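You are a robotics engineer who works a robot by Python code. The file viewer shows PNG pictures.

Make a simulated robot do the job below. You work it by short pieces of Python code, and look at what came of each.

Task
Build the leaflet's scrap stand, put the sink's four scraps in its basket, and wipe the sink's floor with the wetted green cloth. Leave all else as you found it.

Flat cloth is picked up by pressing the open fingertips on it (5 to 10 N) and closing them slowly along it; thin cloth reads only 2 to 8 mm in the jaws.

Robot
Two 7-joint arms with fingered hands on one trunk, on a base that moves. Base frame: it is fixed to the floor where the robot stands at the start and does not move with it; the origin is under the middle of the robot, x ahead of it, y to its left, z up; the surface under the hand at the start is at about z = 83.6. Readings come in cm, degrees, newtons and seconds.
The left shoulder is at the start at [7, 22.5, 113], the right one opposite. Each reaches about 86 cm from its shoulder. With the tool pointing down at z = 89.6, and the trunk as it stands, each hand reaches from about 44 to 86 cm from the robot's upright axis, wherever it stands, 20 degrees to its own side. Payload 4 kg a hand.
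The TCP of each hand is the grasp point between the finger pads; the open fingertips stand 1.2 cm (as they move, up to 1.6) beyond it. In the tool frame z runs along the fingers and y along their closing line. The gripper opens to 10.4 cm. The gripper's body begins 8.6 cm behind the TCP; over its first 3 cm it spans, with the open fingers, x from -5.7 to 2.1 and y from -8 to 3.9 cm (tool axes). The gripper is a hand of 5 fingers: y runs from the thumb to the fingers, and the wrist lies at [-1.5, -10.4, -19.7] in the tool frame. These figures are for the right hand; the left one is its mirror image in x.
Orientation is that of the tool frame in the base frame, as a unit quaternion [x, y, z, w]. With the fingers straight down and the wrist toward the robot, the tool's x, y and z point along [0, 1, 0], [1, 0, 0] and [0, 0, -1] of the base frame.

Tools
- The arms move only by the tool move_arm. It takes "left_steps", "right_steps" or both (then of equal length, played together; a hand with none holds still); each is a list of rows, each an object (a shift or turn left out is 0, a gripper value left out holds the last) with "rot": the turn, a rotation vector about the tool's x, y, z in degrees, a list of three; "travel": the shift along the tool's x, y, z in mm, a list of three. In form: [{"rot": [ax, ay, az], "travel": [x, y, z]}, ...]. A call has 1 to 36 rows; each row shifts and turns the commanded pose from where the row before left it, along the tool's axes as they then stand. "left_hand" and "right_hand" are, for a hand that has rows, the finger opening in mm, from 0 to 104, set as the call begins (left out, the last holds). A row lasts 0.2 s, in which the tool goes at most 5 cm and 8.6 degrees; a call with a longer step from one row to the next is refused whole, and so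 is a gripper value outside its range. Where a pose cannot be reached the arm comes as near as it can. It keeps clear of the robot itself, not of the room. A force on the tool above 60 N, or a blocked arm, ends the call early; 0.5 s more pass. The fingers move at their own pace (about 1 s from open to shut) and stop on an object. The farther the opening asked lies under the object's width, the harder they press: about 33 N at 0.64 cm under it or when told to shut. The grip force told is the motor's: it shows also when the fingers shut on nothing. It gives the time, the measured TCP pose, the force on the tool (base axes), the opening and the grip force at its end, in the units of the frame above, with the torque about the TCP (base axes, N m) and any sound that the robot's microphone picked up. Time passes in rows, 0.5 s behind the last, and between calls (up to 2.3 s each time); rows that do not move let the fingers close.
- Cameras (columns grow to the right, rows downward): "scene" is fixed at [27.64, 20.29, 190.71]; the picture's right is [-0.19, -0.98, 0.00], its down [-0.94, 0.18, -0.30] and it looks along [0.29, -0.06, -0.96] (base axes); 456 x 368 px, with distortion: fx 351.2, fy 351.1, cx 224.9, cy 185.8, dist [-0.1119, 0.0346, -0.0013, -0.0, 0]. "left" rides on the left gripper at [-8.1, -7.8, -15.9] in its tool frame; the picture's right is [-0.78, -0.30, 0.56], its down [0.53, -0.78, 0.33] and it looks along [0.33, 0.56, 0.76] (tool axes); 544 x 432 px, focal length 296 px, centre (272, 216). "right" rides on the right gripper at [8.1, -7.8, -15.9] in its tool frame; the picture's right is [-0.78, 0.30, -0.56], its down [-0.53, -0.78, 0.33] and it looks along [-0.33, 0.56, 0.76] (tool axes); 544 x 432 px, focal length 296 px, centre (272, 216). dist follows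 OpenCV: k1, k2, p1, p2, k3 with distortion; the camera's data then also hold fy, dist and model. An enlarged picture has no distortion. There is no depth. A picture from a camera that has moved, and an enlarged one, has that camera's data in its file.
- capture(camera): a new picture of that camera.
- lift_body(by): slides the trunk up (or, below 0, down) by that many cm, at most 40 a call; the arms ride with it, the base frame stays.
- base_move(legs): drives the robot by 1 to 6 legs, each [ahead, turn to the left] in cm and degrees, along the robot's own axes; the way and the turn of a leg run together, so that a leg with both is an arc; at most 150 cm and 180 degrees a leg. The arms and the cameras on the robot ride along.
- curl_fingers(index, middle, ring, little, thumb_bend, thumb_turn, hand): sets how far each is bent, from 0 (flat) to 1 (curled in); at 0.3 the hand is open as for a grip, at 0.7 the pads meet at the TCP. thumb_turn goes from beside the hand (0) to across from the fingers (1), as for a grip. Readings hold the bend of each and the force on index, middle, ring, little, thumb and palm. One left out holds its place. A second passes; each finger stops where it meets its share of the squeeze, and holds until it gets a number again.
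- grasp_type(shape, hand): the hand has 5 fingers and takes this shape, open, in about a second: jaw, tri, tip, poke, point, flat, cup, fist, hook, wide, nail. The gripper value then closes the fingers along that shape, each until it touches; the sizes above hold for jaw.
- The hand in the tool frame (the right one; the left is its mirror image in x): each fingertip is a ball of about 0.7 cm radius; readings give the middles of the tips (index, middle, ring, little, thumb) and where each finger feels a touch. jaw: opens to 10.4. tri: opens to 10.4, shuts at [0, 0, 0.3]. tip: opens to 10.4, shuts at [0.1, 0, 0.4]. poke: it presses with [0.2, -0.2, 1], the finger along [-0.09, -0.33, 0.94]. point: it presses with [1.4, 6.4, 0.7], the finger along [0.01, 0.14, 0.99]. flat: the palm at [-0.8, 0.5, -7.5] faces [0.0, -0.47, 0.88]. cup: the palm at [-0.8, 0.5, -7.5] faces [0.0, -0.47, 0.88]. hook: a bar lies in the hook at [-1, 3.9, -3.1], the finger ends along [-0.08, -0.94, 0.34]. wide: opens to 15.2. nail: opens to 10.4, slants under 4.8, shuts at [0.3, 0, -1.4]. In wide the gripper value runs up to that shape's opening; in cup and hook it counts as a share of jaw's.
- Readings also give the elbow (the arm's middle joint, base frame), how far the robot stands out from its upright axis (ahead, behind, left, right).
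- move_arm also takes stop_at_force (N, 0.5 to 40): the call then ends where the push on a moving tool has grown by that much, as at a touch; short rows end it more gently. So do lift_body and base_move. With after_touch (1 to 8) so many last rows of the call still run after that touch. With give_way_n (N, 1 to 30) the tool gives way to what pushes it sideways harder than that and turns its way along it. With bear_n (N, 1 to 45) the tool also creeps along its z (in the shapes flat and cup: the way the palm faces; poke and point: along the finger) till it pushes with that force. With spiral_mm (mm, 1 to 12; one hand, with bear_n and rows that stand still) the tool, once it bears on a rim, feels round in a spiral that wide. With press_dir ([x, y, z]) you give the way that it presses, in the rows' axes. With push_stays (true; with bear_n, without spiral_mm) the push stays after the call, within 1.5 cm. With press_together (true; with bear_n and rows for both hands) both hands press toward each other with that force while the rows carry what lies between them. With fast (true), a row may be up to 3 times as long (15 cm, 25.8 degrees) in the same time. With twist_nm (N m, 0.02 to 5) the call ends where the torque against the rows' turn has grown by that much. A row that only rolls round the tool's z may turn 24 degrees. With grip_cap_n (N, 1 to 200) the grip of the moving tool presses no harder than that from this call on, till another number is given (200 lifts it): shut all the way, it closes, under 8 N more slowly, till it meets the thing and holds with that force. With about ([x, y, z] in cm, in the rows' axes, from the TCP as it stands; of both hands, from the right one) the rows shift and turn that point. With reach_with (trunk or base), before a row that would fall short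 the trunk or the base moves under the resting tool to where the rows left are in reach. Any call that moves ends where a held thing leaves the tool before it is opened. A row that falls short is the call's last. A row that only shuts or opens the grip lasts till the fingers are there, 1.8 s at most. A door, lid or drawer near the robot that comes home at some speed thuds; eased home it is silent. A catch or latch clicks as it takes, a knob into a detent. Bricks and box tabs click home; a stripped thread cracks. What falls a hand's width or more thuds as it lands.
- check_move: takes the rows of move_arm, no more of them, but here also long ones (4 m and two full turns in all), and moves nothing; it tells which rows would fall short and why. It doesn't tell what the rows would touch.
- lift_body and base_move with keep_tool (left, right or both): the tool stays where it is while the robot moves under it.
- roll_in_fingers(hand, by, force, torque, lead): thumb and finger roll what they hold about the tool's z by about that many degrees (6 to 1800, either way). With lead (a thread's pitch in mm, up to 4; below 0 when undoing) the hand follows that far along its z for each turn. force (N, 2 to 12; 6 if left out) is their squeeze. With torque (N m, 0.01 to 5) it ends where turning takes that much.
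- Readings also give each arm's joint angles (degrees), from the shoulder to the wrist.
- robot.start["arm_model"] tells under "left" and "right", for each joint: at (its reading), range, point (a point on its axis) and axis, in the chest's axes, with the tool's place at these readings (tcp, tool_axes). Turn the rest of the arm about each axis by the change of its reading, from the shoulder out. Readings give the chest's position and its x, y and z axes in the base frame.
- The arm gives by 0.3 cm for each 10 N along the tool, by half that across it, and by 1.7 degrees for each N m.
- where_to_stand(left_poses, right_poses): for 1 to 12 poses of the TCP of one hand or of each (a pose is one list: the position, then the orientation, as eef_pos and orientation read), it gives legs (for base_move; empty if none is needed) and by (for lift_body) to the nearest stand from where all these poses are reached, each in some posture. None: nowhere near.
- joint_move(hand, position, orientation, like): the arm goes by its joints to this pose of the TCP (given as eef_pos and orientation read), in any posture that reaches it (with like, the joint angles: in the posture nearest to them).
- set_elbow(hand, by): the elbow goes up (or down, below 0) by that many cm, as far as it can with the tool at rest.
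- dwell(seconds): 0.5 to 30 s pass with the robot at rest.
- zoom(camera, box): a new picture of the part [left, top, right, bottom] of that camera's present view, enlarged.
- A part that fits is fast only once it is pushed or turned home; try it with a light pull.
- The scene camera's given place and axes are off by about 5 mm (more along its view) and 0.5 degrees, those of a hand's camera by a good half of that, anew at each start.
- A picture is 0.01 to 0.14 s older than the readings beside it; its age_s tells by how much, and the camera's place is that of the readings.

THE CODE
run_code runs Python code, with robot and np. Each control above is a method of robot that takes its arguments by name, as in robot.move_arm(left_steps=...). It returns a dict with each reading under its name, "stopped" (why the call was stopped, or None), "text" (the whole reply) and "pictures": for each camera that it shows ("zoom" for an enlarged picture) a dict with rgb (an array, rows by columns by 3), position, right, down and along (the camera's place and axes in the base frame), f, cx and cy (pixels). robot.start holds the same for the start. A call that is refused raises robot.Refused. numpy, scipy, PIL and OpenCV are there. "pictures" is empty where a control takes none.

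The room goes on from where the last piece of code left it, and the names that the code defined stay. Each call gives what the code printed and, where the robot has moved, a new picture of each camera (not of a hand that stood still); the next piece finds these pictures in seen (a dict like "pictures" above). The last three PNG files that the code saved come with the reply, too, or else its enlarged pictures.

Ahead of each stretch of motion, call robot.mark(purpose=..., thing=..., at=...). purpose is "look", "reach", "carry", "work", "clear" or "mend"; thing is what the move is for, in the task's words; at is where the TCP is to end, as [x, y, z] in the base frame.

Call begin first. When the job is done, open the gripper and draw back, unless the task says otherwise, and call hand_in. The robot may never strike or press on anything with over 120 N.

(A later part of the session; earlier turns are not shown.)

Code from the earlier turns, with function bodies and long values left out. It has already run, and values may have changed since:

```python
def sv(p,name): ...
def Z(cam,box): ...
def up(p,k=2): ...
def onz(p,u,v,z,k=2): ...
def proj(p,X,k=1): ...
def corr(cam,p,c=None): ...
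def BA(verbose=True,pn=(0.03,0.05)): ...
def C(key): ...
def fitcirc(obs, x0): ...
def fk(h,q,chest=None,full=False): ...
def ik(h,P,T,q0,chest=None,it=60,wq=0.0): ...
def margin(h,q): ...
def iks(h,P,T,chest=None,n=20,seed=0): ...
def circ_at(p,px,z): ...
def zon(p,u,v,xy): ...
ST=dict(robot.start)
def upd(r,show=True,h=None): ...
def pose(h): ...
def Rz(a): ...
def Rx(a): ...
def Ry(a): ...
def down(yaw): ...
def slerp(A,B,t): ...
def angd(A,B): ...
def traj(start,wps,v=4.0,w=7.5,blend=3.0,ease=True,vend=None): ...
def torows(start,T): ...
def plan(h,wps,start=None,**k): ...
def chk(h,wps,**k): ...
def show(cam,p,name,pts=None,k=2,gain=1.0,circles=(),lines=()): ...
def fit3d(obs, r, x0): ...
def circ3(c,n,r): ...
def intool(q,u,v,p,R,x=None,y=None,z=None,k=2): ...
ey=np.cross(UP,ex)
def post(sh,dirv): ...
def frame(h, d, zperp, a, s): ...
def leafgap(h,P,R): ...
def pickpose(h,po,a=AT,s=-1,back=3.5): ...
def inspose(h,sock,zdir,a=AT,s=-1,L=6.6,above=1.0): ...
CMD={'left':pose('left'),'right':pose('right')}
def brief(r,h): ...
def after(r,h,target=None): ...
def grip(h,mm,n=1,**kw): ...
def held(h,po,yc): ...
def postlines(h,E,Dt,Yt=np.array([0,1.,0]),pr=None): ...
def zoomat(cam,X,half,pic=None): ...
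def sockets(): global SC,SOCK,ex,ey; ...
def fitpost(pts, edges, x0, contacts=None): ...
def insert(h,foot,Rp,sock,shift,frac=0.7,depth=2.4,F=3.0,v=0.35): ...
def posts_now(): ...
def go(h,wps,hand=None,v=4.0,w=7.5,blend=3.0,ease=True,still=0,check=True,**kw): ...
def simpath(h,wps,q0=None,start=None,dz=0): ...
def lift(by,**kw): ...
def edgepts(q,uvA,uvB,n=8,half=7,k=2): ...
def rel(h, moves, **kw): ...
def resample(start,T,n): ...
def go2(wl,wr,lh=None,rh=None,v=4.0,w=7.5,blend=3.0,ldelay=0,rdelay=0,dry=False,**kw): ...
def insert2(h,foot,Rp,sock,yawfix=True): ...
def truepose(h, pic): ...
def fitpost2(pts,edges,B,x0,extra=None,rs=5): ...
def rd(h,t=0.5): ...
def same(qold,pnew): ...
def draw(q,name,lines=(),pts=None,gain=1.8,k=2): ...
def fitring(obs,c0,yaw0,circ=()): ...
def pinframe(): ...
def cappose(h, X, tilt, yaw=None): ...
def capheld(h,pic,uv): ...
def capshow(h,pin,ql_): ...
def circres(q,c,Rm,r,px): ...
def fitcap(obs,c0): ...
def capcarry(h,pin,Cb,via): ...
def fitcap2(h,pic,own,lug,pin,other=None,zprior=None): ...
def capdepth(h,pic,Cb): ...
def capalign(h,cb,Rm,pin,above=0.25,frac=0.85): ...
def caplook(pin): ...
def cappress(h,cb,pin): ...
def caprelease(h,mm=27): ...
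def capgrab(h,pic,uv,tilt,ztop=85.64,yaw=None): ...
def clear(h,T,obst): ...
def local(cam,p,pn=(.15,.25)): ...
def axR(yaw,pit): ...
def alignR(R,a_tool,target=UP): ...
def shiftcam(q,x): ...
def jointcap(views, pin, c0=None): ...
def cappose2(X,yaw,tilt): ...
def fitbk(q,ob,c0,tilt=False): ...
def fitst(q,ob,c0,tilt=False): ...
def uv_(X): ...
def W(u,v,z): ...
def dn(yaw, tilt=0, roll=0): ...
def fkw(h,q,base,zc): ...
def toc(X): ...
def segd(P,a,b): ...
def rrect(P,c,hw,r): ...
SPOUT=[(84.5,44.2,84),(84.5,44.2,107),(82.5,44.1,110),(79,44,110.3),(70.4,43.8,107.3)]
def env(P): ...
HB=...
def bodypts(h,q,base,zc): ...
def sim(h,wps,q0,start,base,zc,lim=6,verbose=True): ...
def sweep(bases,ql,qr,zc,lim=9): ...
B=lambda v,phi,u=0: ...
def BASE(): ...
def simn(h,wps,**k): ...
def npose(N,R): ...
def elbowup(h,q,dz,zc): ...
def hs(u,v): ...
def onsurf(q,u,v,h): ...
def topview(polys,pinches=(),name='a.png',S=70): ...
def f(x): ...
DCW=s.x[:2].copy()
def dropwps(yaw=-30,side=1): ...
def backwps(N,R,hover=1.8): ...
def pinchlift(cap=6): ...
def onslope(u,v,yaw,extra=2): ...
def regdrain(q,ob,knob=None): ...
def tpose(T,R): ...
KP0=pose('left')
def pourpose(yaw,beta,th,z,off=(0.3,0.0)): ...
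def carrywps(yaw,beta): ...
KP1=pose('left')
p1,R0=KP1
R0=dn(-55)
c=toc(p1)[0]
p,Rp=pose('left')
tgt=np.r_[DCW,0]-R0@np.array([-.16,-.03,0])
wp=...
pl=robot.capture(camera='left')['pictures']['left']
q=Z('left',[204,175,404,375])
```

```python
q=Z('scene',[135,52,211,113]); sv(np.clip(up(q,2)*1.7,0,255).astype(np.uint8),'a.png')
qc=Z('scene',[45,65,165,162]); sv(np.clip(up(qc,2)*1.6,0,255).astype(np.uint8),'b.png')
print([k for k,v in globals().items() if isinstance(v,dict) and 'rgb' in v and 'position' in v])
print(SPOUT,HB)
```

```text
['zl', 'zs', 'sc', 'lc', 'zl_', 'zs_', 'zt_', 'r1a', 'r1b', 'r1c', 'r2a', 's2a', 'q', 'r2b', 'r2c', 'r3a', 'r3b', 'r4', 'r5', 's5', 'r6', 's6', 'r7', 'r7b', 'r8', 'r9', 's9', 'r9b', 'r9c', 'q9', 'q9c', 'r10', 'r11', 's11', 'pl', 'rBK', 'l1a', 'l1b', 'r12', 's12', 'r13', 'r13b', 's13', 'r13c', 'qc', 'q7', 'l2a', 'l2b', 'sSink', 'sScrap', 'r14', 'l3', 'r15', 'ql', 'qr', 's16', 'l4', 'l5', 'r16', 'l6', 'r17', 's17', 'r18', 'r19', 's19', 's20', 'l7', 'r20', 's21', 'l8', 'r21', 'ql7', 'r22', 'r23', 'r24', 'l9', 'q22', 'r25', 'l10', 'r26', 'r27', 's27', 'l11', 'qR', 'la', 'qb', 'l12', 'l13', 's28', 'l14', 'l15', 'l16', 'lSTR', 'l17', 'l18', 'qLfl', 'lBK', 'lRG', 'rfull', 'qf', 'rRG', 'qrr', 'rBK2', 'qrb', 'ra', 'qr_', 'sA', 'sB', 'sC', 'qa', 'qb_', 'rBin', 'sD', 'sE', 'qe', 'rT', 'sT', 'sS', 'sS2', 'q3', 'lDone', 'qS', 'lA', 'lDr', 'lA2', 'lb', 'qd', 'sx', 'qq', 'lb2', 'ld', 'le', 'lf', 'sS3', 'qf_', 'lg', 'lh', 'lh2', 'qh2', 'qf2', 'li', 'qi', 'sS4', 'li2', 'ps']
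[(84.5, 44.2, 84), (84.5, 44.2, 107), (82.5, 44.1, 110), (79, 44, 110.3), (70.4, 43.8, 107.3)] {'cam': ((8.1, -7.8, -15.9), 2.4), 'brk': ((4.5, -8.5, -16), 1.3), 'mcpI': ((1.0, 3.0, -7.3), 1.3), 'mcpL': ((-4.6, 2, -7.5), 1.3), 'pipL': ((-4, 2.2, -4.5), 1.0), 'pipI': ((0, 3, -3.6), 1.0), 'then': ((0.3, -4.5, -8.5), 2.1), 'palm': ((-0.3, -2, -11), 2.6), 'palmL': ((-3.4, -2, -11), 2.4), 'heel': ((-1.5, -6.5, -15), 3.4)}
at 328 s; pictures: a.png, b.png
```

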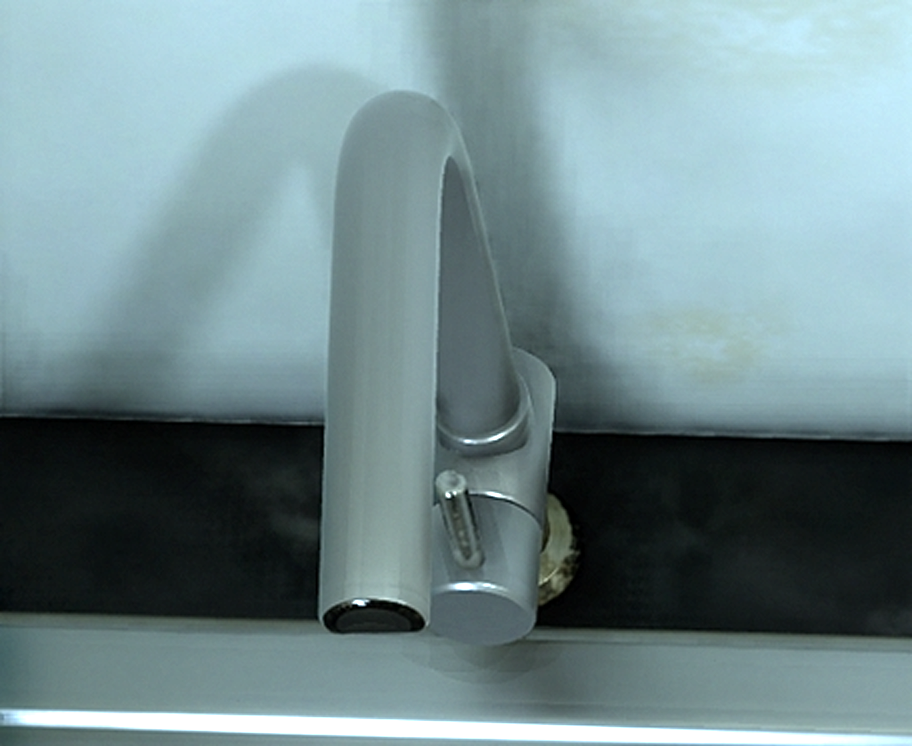

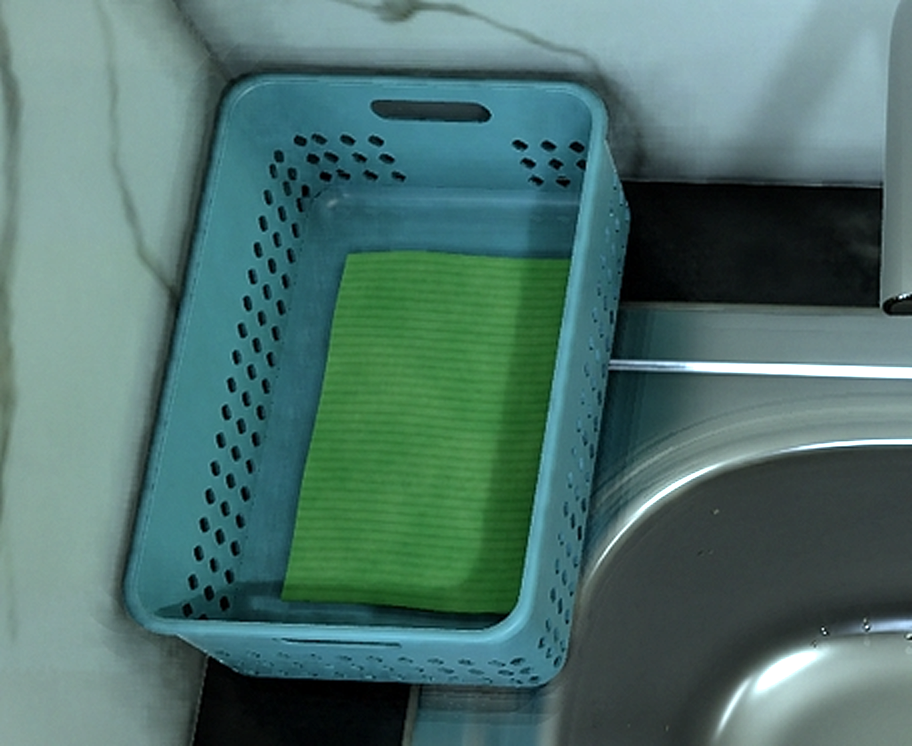

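```python
PIN=W(81.75,44.65,93); out=[]
for k,v in list(globals().items()):
    if isinstance(v,dict) and 'rgb' in v and 'position' in v:
        d=(PIN-np.array(v['position']))@np.array(v['along'])
        if d<5: continue
        u_,v_=proj(v,PIN)[0]; H_,W_=v['rgb'].shape[:2]
        if 0<u_<W_ and 0<v_<H_: out.append((round(v['f']/d,1),k,uv_(v['position']).tolist(),int(u_),int(v_)))
out.sort(reverse=True); print(out[:14])
for nm,o in zip('abc',[o for o in out if o[2][2]<150][:3]):
    v=globals()[o[1]]; sv(np.clip(up(v,2)*1.5,0,255).astype(np.uint8),nm+'.png')
```

```text
[(np.float64(25.4), 'rT', [43.0, -23.2, 118.8], 259, 131), (np.float64(18.9), 'sT', [22.3, 26.1, 190.7], 233, 275), (np.float64(18.5), 'q', [22.3, 26.1, 190.7], 234, 271), (np.float64(6.0), 'sA', [22.3, 26.1, 190.7], 269, 119), (np.float64(6.0), 'qa', [21.7, 26.3, 190.5], 269, 113), (np.float64(4.0), 'rfull', [40.3, -26.2, 113.1], 394, 109), (np.float64(4.0), 'qf', [40.1, -26.0, 112.9], 394, 111), (np.float64(3.2), 'ps', [22.3, 26.1, 190.7], 173, 96), (np.float64(3.1), 'sc', [21.7, 26.0, 191.1], 172, 94), (np.float64(2.9), 'sC', [22.3, 26.1, 190.7], 176, 98)]
at 328 s; pictures: a.png, b.png, c.png
```

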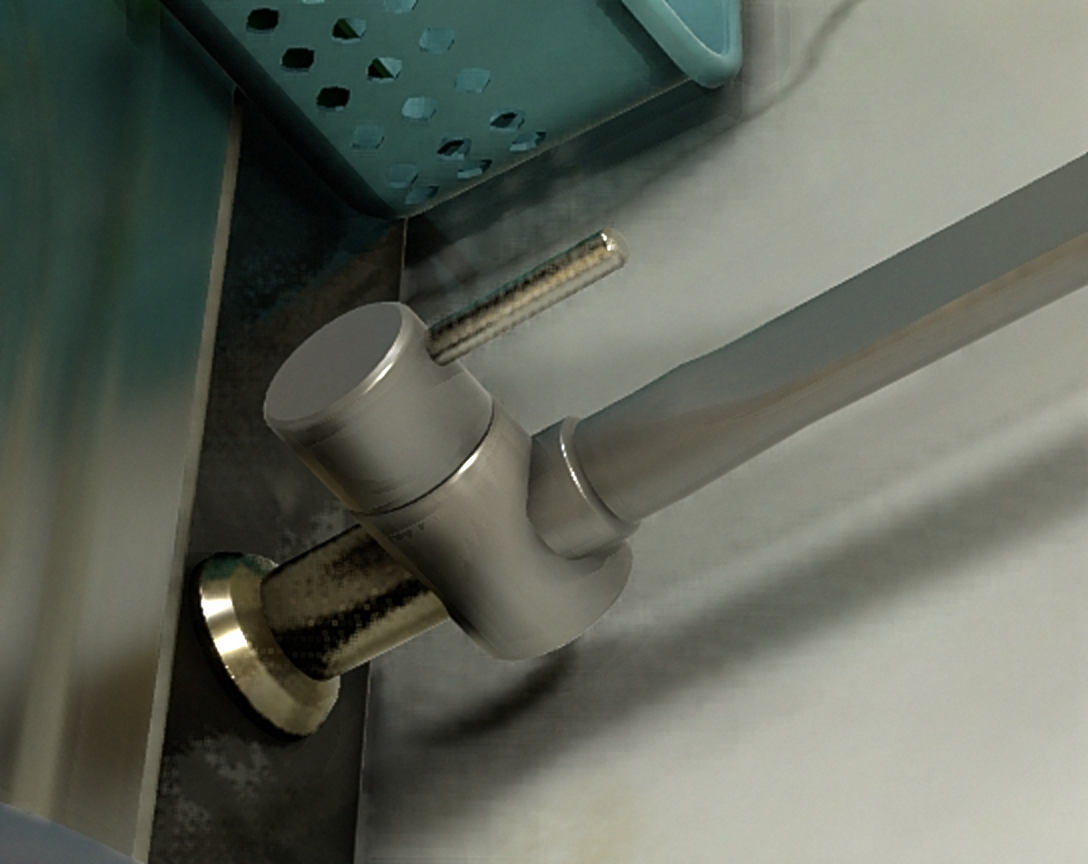

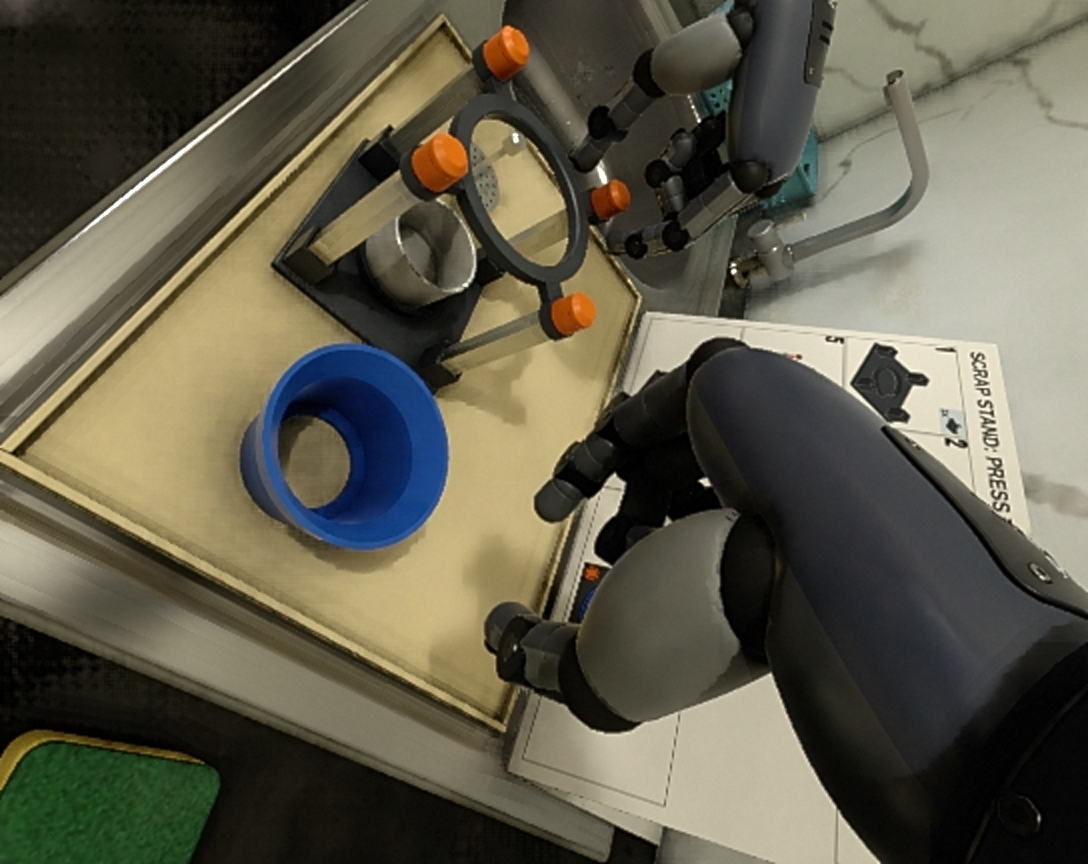

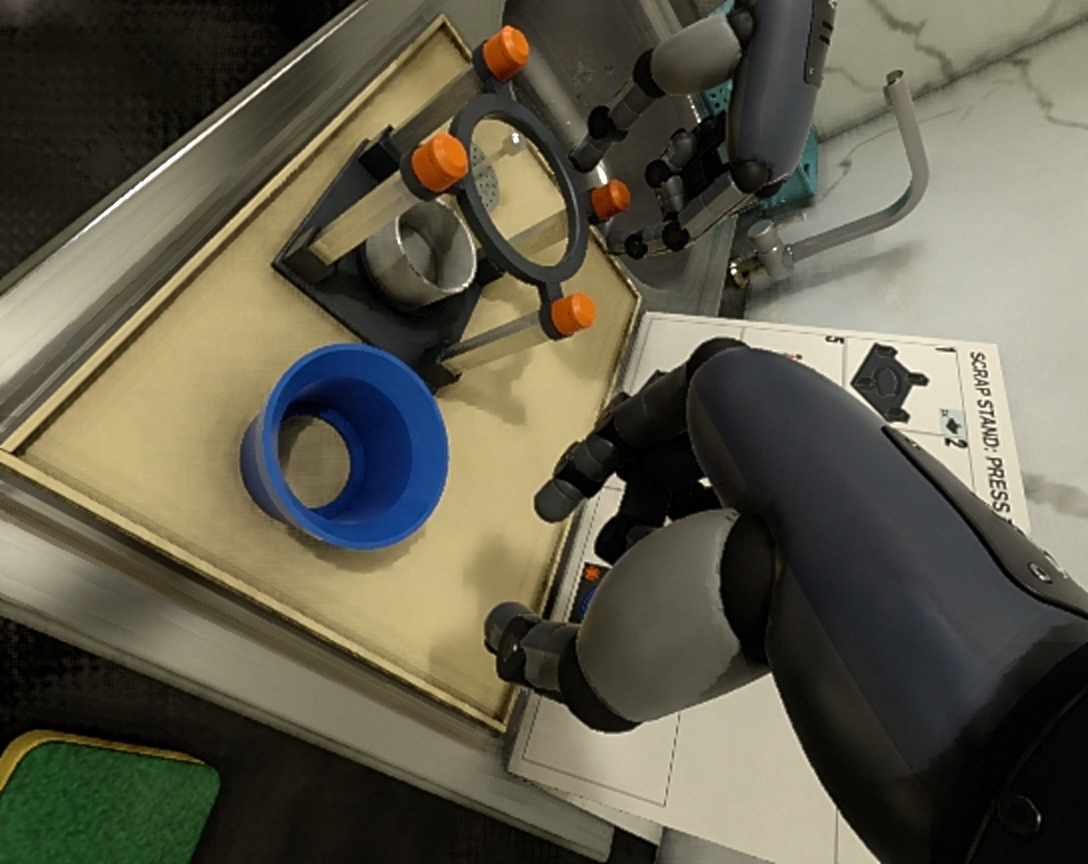

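```python
CMD['left']=pose('left'); p,R0=pose('left')
print(uv_(onz(corr('scene',qc),345,255,84.3)),uv_(onz(corr('scene',qc),283,600,84.3)),uv_(onz(corr('scene',qc),570,260,84.3)),uv_(onz(corr('scene',qc),510,612,84.3)))
for yaw in (0,8,15):
    Rc=dn(yaw)
    wp=[(p+[0,0,7],R0),(W(60,47,88),slerp(R0,Rc,.3)),(W(68,62,100),slerp(R0,Rc,.8)),(W(75.5,70,96),Rc),(W(75.8,70,85.4),Rc)]
    q=simn('left',wp)
```

```text
[85.1 76.  84.3] [67.2 76.2 84.3] [85.2 65.3 84.3] [67.  65.7 84.3]
  end [ 60.  60. -59.  30.  92. -44. -22.] lim {} err 0.0 elbow [ 36.  62. 111.] {'rim': (3.8, 'cam'), 'wallL': (2.2, 'elbow'), 'teal': (2.5, 'mcpL')}
  end [ 59.  62. -62.  37.  83. -42.  -4.] lim {} err 0.0 elbow [ 36.  63. 111.] {'rim': (3.8, 'cam'), 'wallL': (2.1, 'elbow'), 'teal': (2.3, 'mcpL')}
  end [ 59.  63. -63.  40.  75. -42.  11.] lim {} err 0.0 elbow [ 35.  63. 111.] {'rim': (3.8, 'cam'), 'wallL': (2.1, 'elbow'), 'teal': (2.2, 'mcpL')}
at 328 s; pictures: none, as the robot has not moved
```

```python
Rc=dn(5)
for a,b_ in (((64,50,87),(71,62,99)),((65,53,87),(72,63,98)),((66,52,87),(73,62,99))):
    wp=[(p+[0,0,5],R0),(W(*a),slerp(R0,Rc,.35)),(W(*b_),slerp(R0,Rc,.85)),(W(75.8,69.8,96),Rc)]
    q=simn('left',wp)
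```

```text
end [ 71.  68. -63.  45.  80. -54.  -3.] lim {} err 0.0 elbow [ 35.  65. 115.] {'rim': (3.8, 'cam'), 'wallL': (3.4, 'elbow'), 'teal': (5.0, 'pipL')}
  end [ 71.  68. -63.  45.  80. -54.  -3.] lim {} err 0.0 elbow [ 35.  65. 115.] {'rim': (3.8, 'cam'), 'wallL': (3.5, 'mcpL'), 'teal': (3.3, 'pipL')}
  end [ 71.  68. -64.  45.  81. -54.  -3.] lim {} err 0.0 elbow [ 35.  65. 116.] {'rim': (3.8, 'cam'), 'wallL': (3.5, 'mcpL'), 'teal': (4.2, 'pipL')}
at 328 s; pictures: none, as the robot has not moved
```

```python
robot.mark(purpose='clear',thing='drain strainer',at=[float(x) for x in p+[0,0,5]])
r=grip('left',26,n=1,grip_cap_n=200)
wp=[(p+[0,0,5],R0),(W(66,52,87),slerp(R0,Rc,.35)),(W(73,61.5,99.5),slerp(R0,Rc,.85)),(W(75.8,69.8,96),Rc)]
robot.mark(purpose='reach',thing='green cloth',at=[float(x) for x in W(75.8,69.8,85.4)])
r=go('left',wp,v=4,w=7,blend=4)
r=robot.grasp_type(shape='jaw',hand='left'); upd(r,False); brief(r,'left')
lC=robot.capture(camera='left')['pictures']['left']
show('left',lC,'a.png',gain=1.3,pts={'T':W(75.8,69.8,84.3)},lines=[[W(67,76,84.3),W(85.1,76,84.3),W(85.1,65,84.3),W(67,65,84.3),W(67,76,84.3)]])
q=Z('scene',[110,120,250,233]); sv(np.clip(up(q,2)*1.6,0,255).astype(np.uint8),'b.png'); sSt0=q
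```

```text
t=329.8 left pos=[67.6, 28.86, 64.01] F=[-0.27, 0.03, 0.22] T=[-0.03, 0.03, -0.01] w=2.72 gf=0.0 ff=[0.1, 0.0, 0.0, 0.0, 0.0, 0.1] q=[32.1, 56.0, -66.8, 65.0, 114.3, -26.4, -63.7] elbow=[45.02, 53.03, 102.9] chest=[4.21, 20.25, 119.28]
t=333.3 left pos=[89.54, 50.81, 95.74] F=[0.4, -1.0, 0.0] T=[0.01, 0.0, -0.02] w=2.73 gf=0.0 ff=[0.1, 0.1, 0.0, 0.0, 0.1, 0.1] q=[71.0, 68.8, -64.8, 46.4, 81.3, -53.6, -2.0] elbow=[48.46, 55.57, 115.49] chest=[4.37, 20.2, 119.11]
  err [-0.17  0.11 -0.26] 0.18 rows 15
t=334.2 left pos=[89.52, 50.82, 95.69] F=[-0.4, -0.5, -0.5] T=[-0.01, 0.0, -0.01] w=9.49 gf=0.0 ff=[0.1, 0.0, 0.0, 0.0, 0.0, 0.0] q=[70.9, 68.9, -64.8, 46.6, 81.2, -53.5, -1.9] elbow=[48.1, 55.39, 115.37] chest=[4.38, 20.2, 119.12]
at 335 s; pictures: scene, left, a.png, b.png
```

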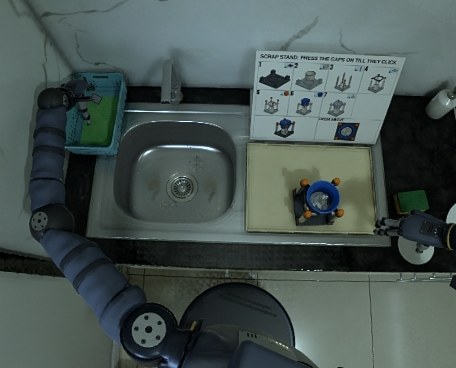

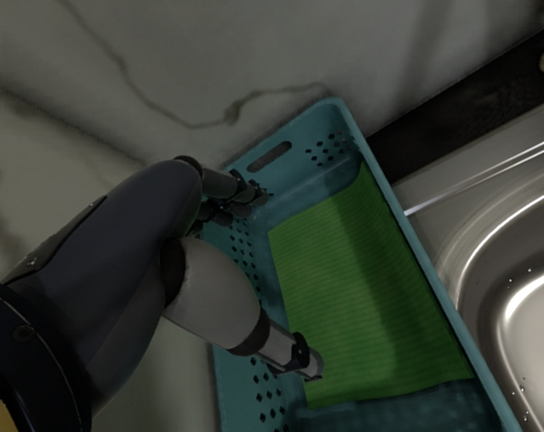

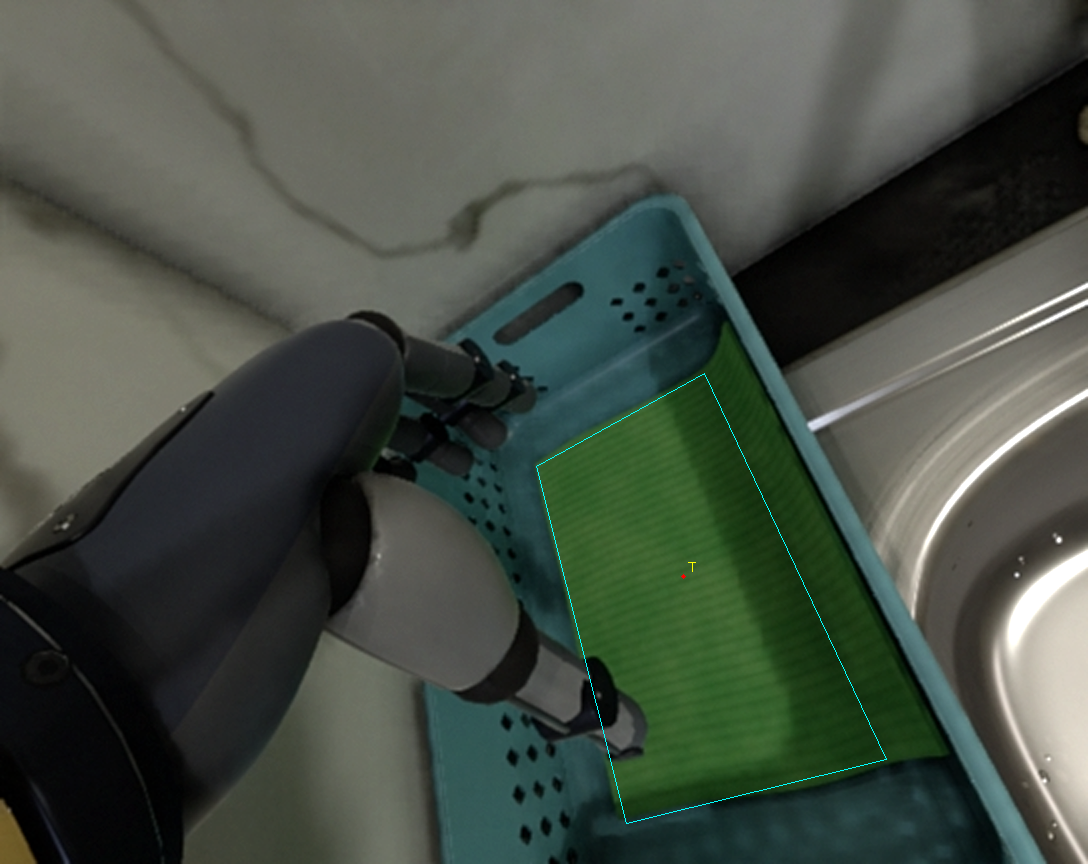

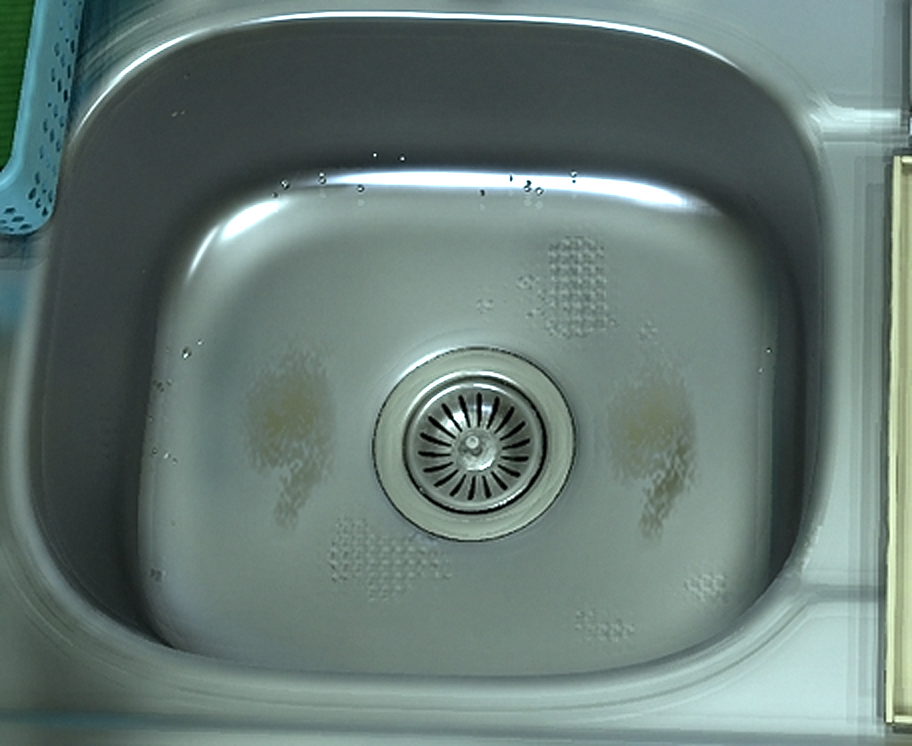

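```python
CMD['left']=pose('left'); Rc=dn(3); PCL=W(76,68.3,86.3)
simn('left',[(PCL,Rc)])
r=go('left',[(W(76,68.5,92),Rc),(PCL,Rc)],hand=78,v=3)
r=robot.move_arm(left_steps=[{'travel':[0,0,0]}]*5,bear_n=7); upd(r,False); brief(r,'left'); print(uv_(pose('left')[0]))
pl=robot.capture(camera='left')['pictures']['left']; show('left',pl,'a.png',gain=1.6)
```

```text
end [ 61.  64. -65.  41.  87. -43.  -7.] lim {} err 0.01 elbow [ 36.  63. 112.] {'wallL': (3.7, 'mcpL'), 'teal': (3.7, 'then'), 'rim': (5.1, 'pipI')}
t=338.8 left pos=[89.42, 49.21, 86.26] F=[-0.1, -0.1, 0.4] T=[0.02, -0.02, 0.02] w=7.92 gf=0.0 ff=[0.1, 0.0, 0.0, 0.0, 0.0, 0.0] q=[60.0, 63.4, -63.2, 40.7, 85.8, -43.0, -6.5] elbow=[48.75, 53.64, 111.43] chest=[4.37, 20.2, 119.12]
  err [-0.14  0.02 -0.04] 0.19 rows 5
t=340.3 left pos=[89.42, 49.22, 85.85] F=[0.18, 0.41, 4.07] T=[0.0, -0.2, 0.01] w=7.5 gf=0.1 ff=[0.0, 0.1, 0.1, 0.0, 0.0, 0.0] q=[59.3, 62.9, -62.8, 39.8, 86.2, -42.1, -7.3] elbow=[49.12, 53.34, 111.34] chest=[4.22, 20.33, 118.99]
[75.9 68.3 85.8]
at 340 s; pictures: scene, left, a.png
```

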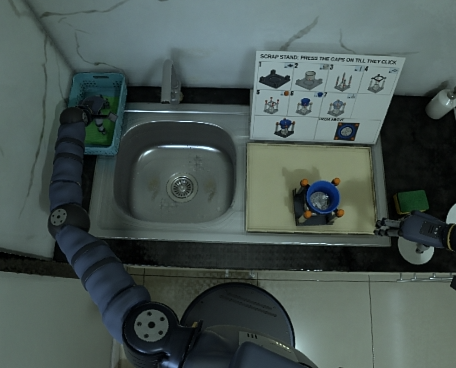

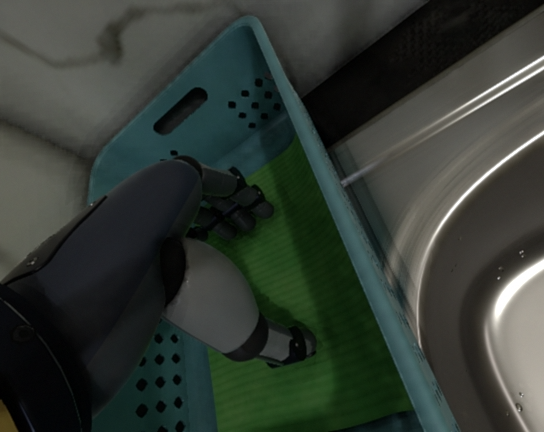

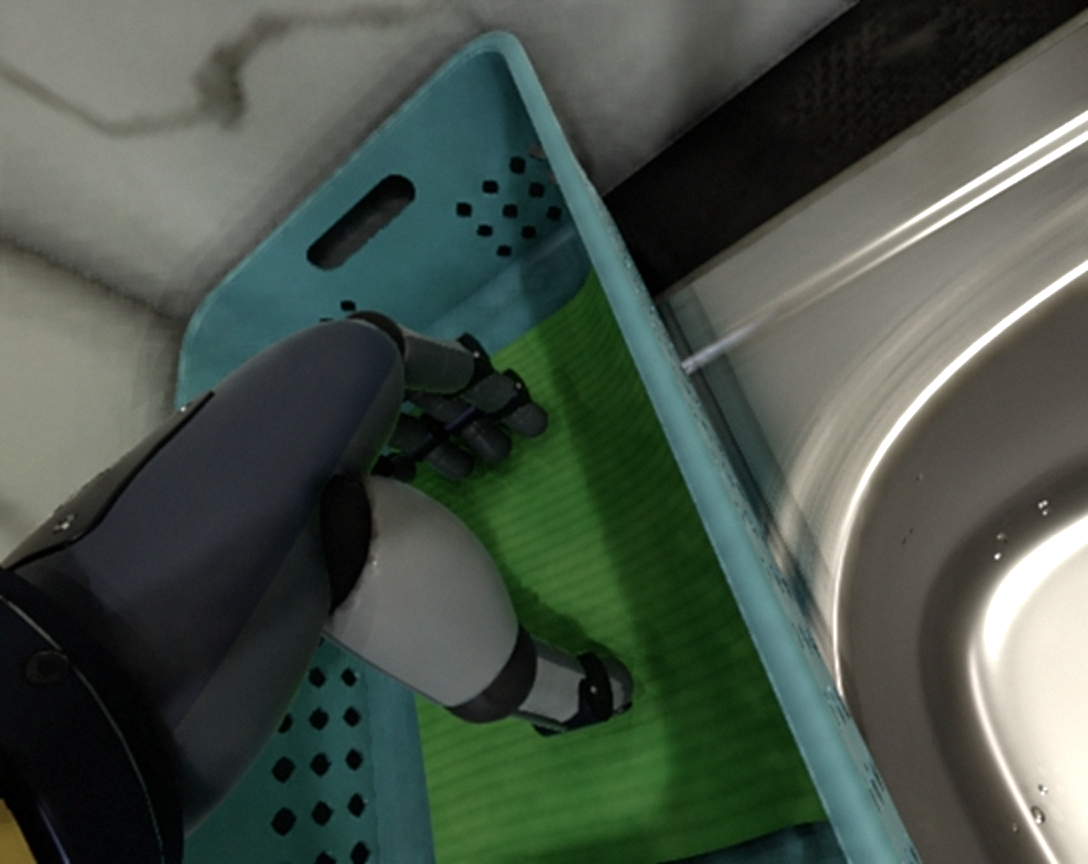

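```python
p,R=pose('left'); T=np.array(ST['left_fingertips']); print(T); print(toc(p+T@R.T).round(2)); print(r['text'])
```

```text
[[-0.59  4.57  0.43]
 [ 1.1   4.63  0.39]
 [ 2.61  4.59  0.14]
 [ 4.28  4.73 -1.45]
 [ 0.05 -4.64  0.15]]
[[80.45 67.96 85.46]
 [80.42 69.65 85.5 ]
 [80.29 71.16 85.76]
 [80.33 72.83 87.35]
 [71.22 68.09 85.66]]
time_s: 340.3
left_eef_pos: [89.42, 49.22, 85.85]
left_orientation: [0.766, 0.643, 0.004, 0.002]
left_ft_force: [-0.1, -0.2, 6.5]
left_mean force: [0.18, 0.41, 4.07]
left_ft_torque: [0.0, -0.2, 0.01]
left_width: 7.5
left_gripper_force: 0.1
left_shape: jaw
left_bend: [0.4, 0.4, 0.4, 0.4, 0.41, 0.99]
left_finger forces: [0.0, 0.1, 0.1, 0.0, 0.0, 0.0]
left_fingertips: [[-0.59, 4.57, 0.43], [1.1, 4.63, 0.39], [2.61, 4.59, 0.14], [4.28, 4.73, -1.45], [0.05, -4.64, 0.15]]
left_joint angles: [59.3, 62.9, -62.8, 39.8, 86.2, -42.1, -7.3]
left_elbow: [49.12, 53.34, 111.34]
right_eef_pos: [30.58, -25.37, 102.98]
right_orientation: [0.346, 0.938, -0.001, -0.001]
right_ft_force: [0.7, -0.1, 0.6]
right_mean force: [-0.15, 0.21, -0.06]
right_ft_torque: [0.01, 0.02, -0.01]
right_width: 10.3
right_gripper_force: 0.1
right_shape: tri
right_bend: [0.31, 0.3, 0.95, 0.96, 0.3, 0.97]
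right_finger forces: [0.0, 0.0, 0.1, 0.0, 0.0, 0.0]
right_fingertips: [[0.84, 5.72, 0.4], [-0.97, 5.85, 0.42], [-2.46, -0.73, -5.45], [-3.61, -0.82, -6.18], [0.06, -6.04, 0.27]]
right_joint angles: [65.8, 67.9, -53.4, 107.5, 110.5, -78.8, -42.8]
right_elbow: [-4.86, -35.06, 114.5]
left joints allow a turn about the tool's z of: [10.0, -70.0]
trunk travel left (down, up): [-68.8, 25.2]
robot x, y, heading: [4.07, 20.13, -30.5]
stands out: [65.4, 27.0, 74.9, 60.1]
chest position: [4.22, 20.33, 118.99]
chest axes: [[0.862, -0.507, 0.0007], [0.5069, 0.862, 0.0008], [-0.001, -0.0004, 1.0]]
at 340 s; pictures: none, as the robot has not moved
```

```python
robot.mark(purpose='work',thing='green cloth, pinched up',at=[float(x) for x in pose('left')[0]])
r=robot.move_arm(left_steps=[{'rot':[-1.5,0,0],'travel':[0,0,1.2]}]+[{'travel':[0,0,0]}]*3,bear_n=7); upd(r,False); brief(r,'left')
p,R=pose('left'); T=np.array(ST['left_fingertips']); print(toc(p+T@R.T).round(2))
if r['left_ft_torque'][1]>-0.2:
    r=grip('left',0,n=12,grip_cap_n=7.5,bear_n=7)
    p,R=pose('left'); T=np.array(ST['left_fingertips']); print(toc(p+T@R.T).round(2))
pl=robot.capture(camera='left')['pictures']['left']; show('left',pl,'a.png',gain=1.6)
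```

```text
t=341.5 left pos=[89.44, 49.19, 85.84] F=[1.06, 0.2, 8.04] T=[0.08, 0.17, 0.03] w=7.89 gf=0.2 ff=[0.0, 0.1, 0.0, 0.1, 0.1, 0.1] q=[58.8, 63.5, -62.8, 41.1, 85.9, -41.4, -6.2] elbow=[48.7, 53.54, 111.69] chest=[4.24, 20.33, 118.98]
[[80.48 67.95 85.49]
 [80.45 69.64 85.53]
 [80.31 71.15 85.78]
 [80.33 72.82 87.38]
 [71.29 67.93 85.48]]
t=344.4 left pos=[89.45, 49.2, 85.91] F=[-0.96, 0.36, 7.11] T=[0.04, 0.07, 0.01] w=0.55 gf=0.1 ff=[0.1, 0.1, 0.1, 0.1, 0.1, 0.0] q=[58.4, 63.9, -62.6, 41.8, 86.0, -40.8, -6.0] elbow=[48.8, 53.69, 111.39] chest=[4.2, 20.32, 118.99]
[[76.47 67.7  85.54]
 [76.57 69.41 85.44]
 [76.02 71.07 85.82]
 [76.05 72.61 87.09]
 [74.1  68.26 85.51]]
at 345 s; pictures: scene, left, a.png
```

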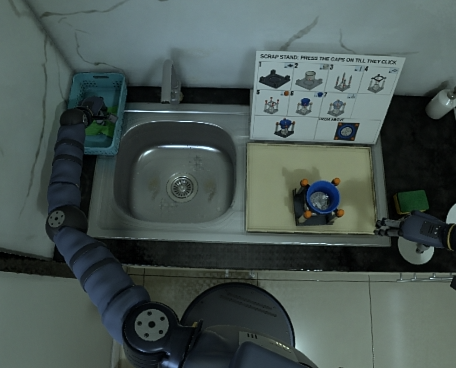

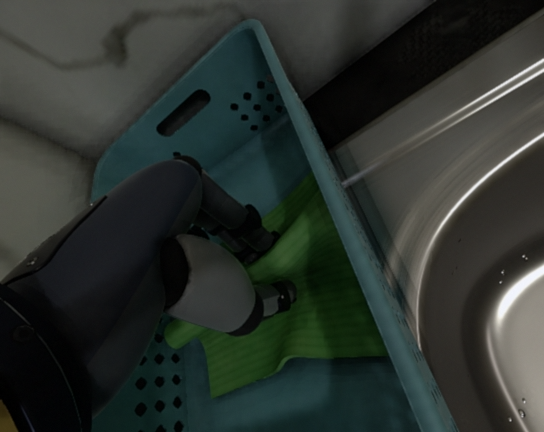

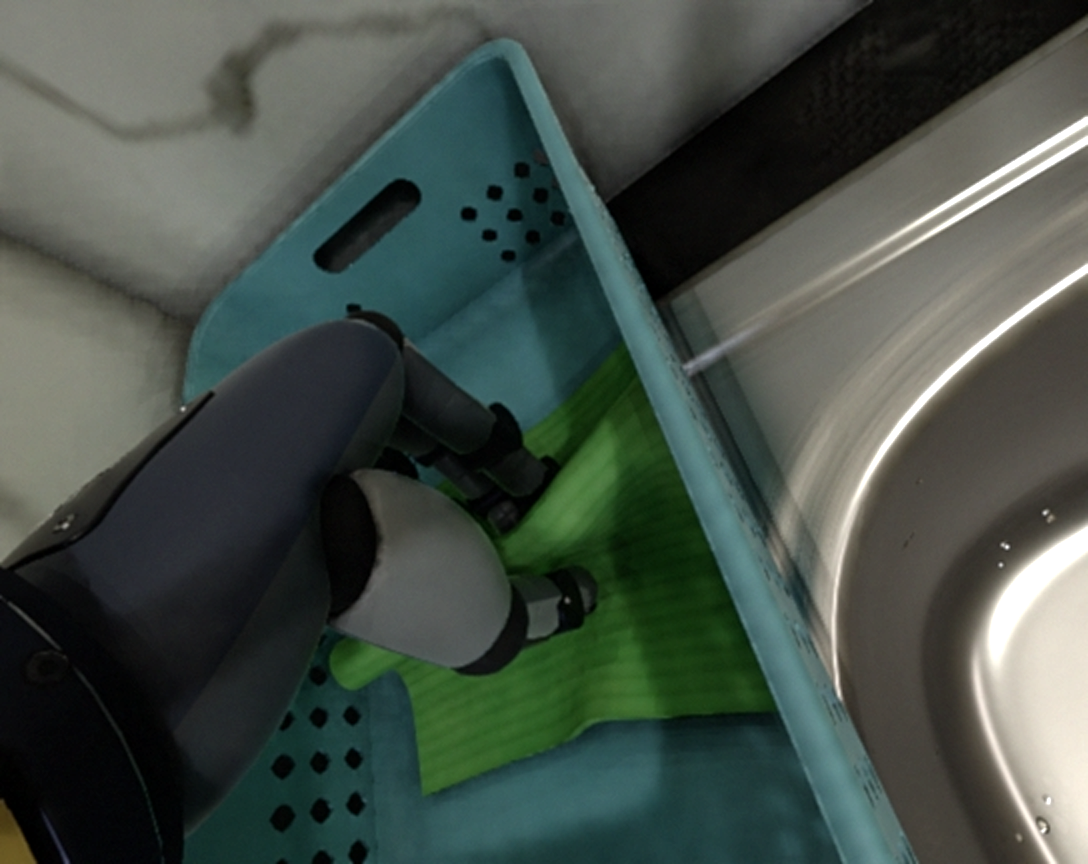

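```python
r=grip('left',0,n=3,grip_cap_n=200,bear_n=6)
p,R=pose('left'); T=np.array(ST['left_fingertips']); print(T, toc(p+T@R.T).round(2))
q=Z('left',[194,185,364,320]); sv(np.clip(up(q,2)*2.0,0,255).astype(np.uint8),'a.png')
```

```text
t=345.9 left pos=[89.49, 49.21, 85.88] F=[-0.44, -0.01, 6.06] T=[0.03, 0.03, -0.01] w=0.0 gf=33.2 ff=[0.1, 0.1, 0.1, 0.1, 0.0, 0.0] q=[58.3, 64.0, -62.6, 42.0, 85.8, -40.6, -5.8] elbow=[48.8, 53.69, 111.39] chest=[4.24, 20.34, 118.98]
[[-0.7   0.25  0.45]
 [ 1.12  0.21  0.34]
 [ 2.76 -0.07  0.09]
 [ 4.29  0.15 -1.21]
 [ 0.11 -1.17  0.16]] [[76.23 67.62 85.44]
 [76.08 69.43 85.55]
 [75.7  71.06 85.79]
 [75.79 72.59 87.1 ]
 [74.76 68.35 85.69]]
at 346 s; pictures: scene, a.png
```

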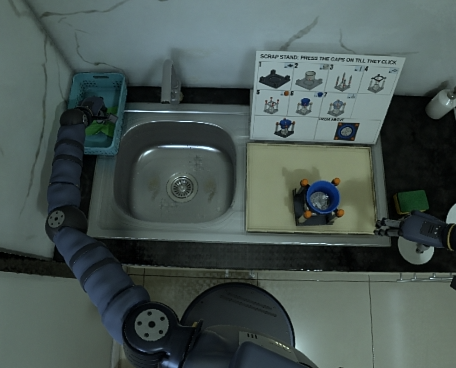

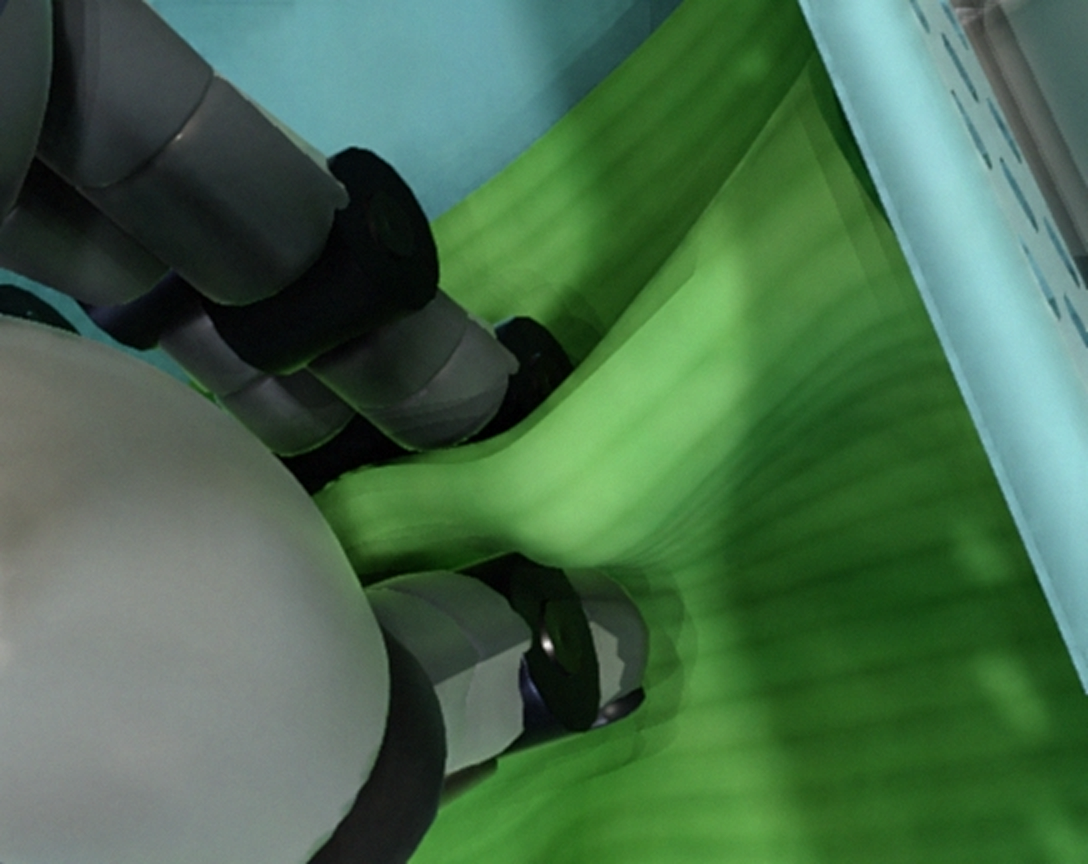

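```python
CLP=pose('left'); CMD['left']=pose('left'); p,R=pose('left')
wp=[(p+[0,0,18],R)]
simn('left',wp)
robot.mark(purpose='carry',thing='green cloth, to the tap',at=[float(x) for x in W(65,48,92)])
r=go('left',wp,v=2.5)
pl=robot.capture(camera='left')['pictures']['left']; show('left',pl,'a.png',gain=1.6)
q=Z('scene',[25,55,145,152]); sv(np.clip(up(q,2)*1.6,0,255).astype(np.uint8),'b.png')
```

```text
end [ 79.  69. -61.  50.  75. -63.  -1.] lim {} err 0.01 elbow [ 35.  65. 117.] {'rim': (5.9, 'pipI'), 'wallL': (5.0, 'mcpL'), 'teal': (4.1, 'then')}
t=348.2 left pos=[89.7, 49.38, 103.54] F=[0.2, 0.0, 0.3] T=[0.01, -0.02, -0.01] w=0.0 gf=33.0 ff=[0.1, 0.1, 0.0, 0.0, 0.1, 0.0] q=[77.2, 68.6, -57.9, 49.6, 74.1, -63.5, -1.6] elbow=[48.75, 55.47, 117.16] chest=[4.3, 20.32, 119.18]
  err [ 0.21  0.17 -0.34] 0.11 rows 9
at 349 s; pictures: scene, left, a.png, b.png
```

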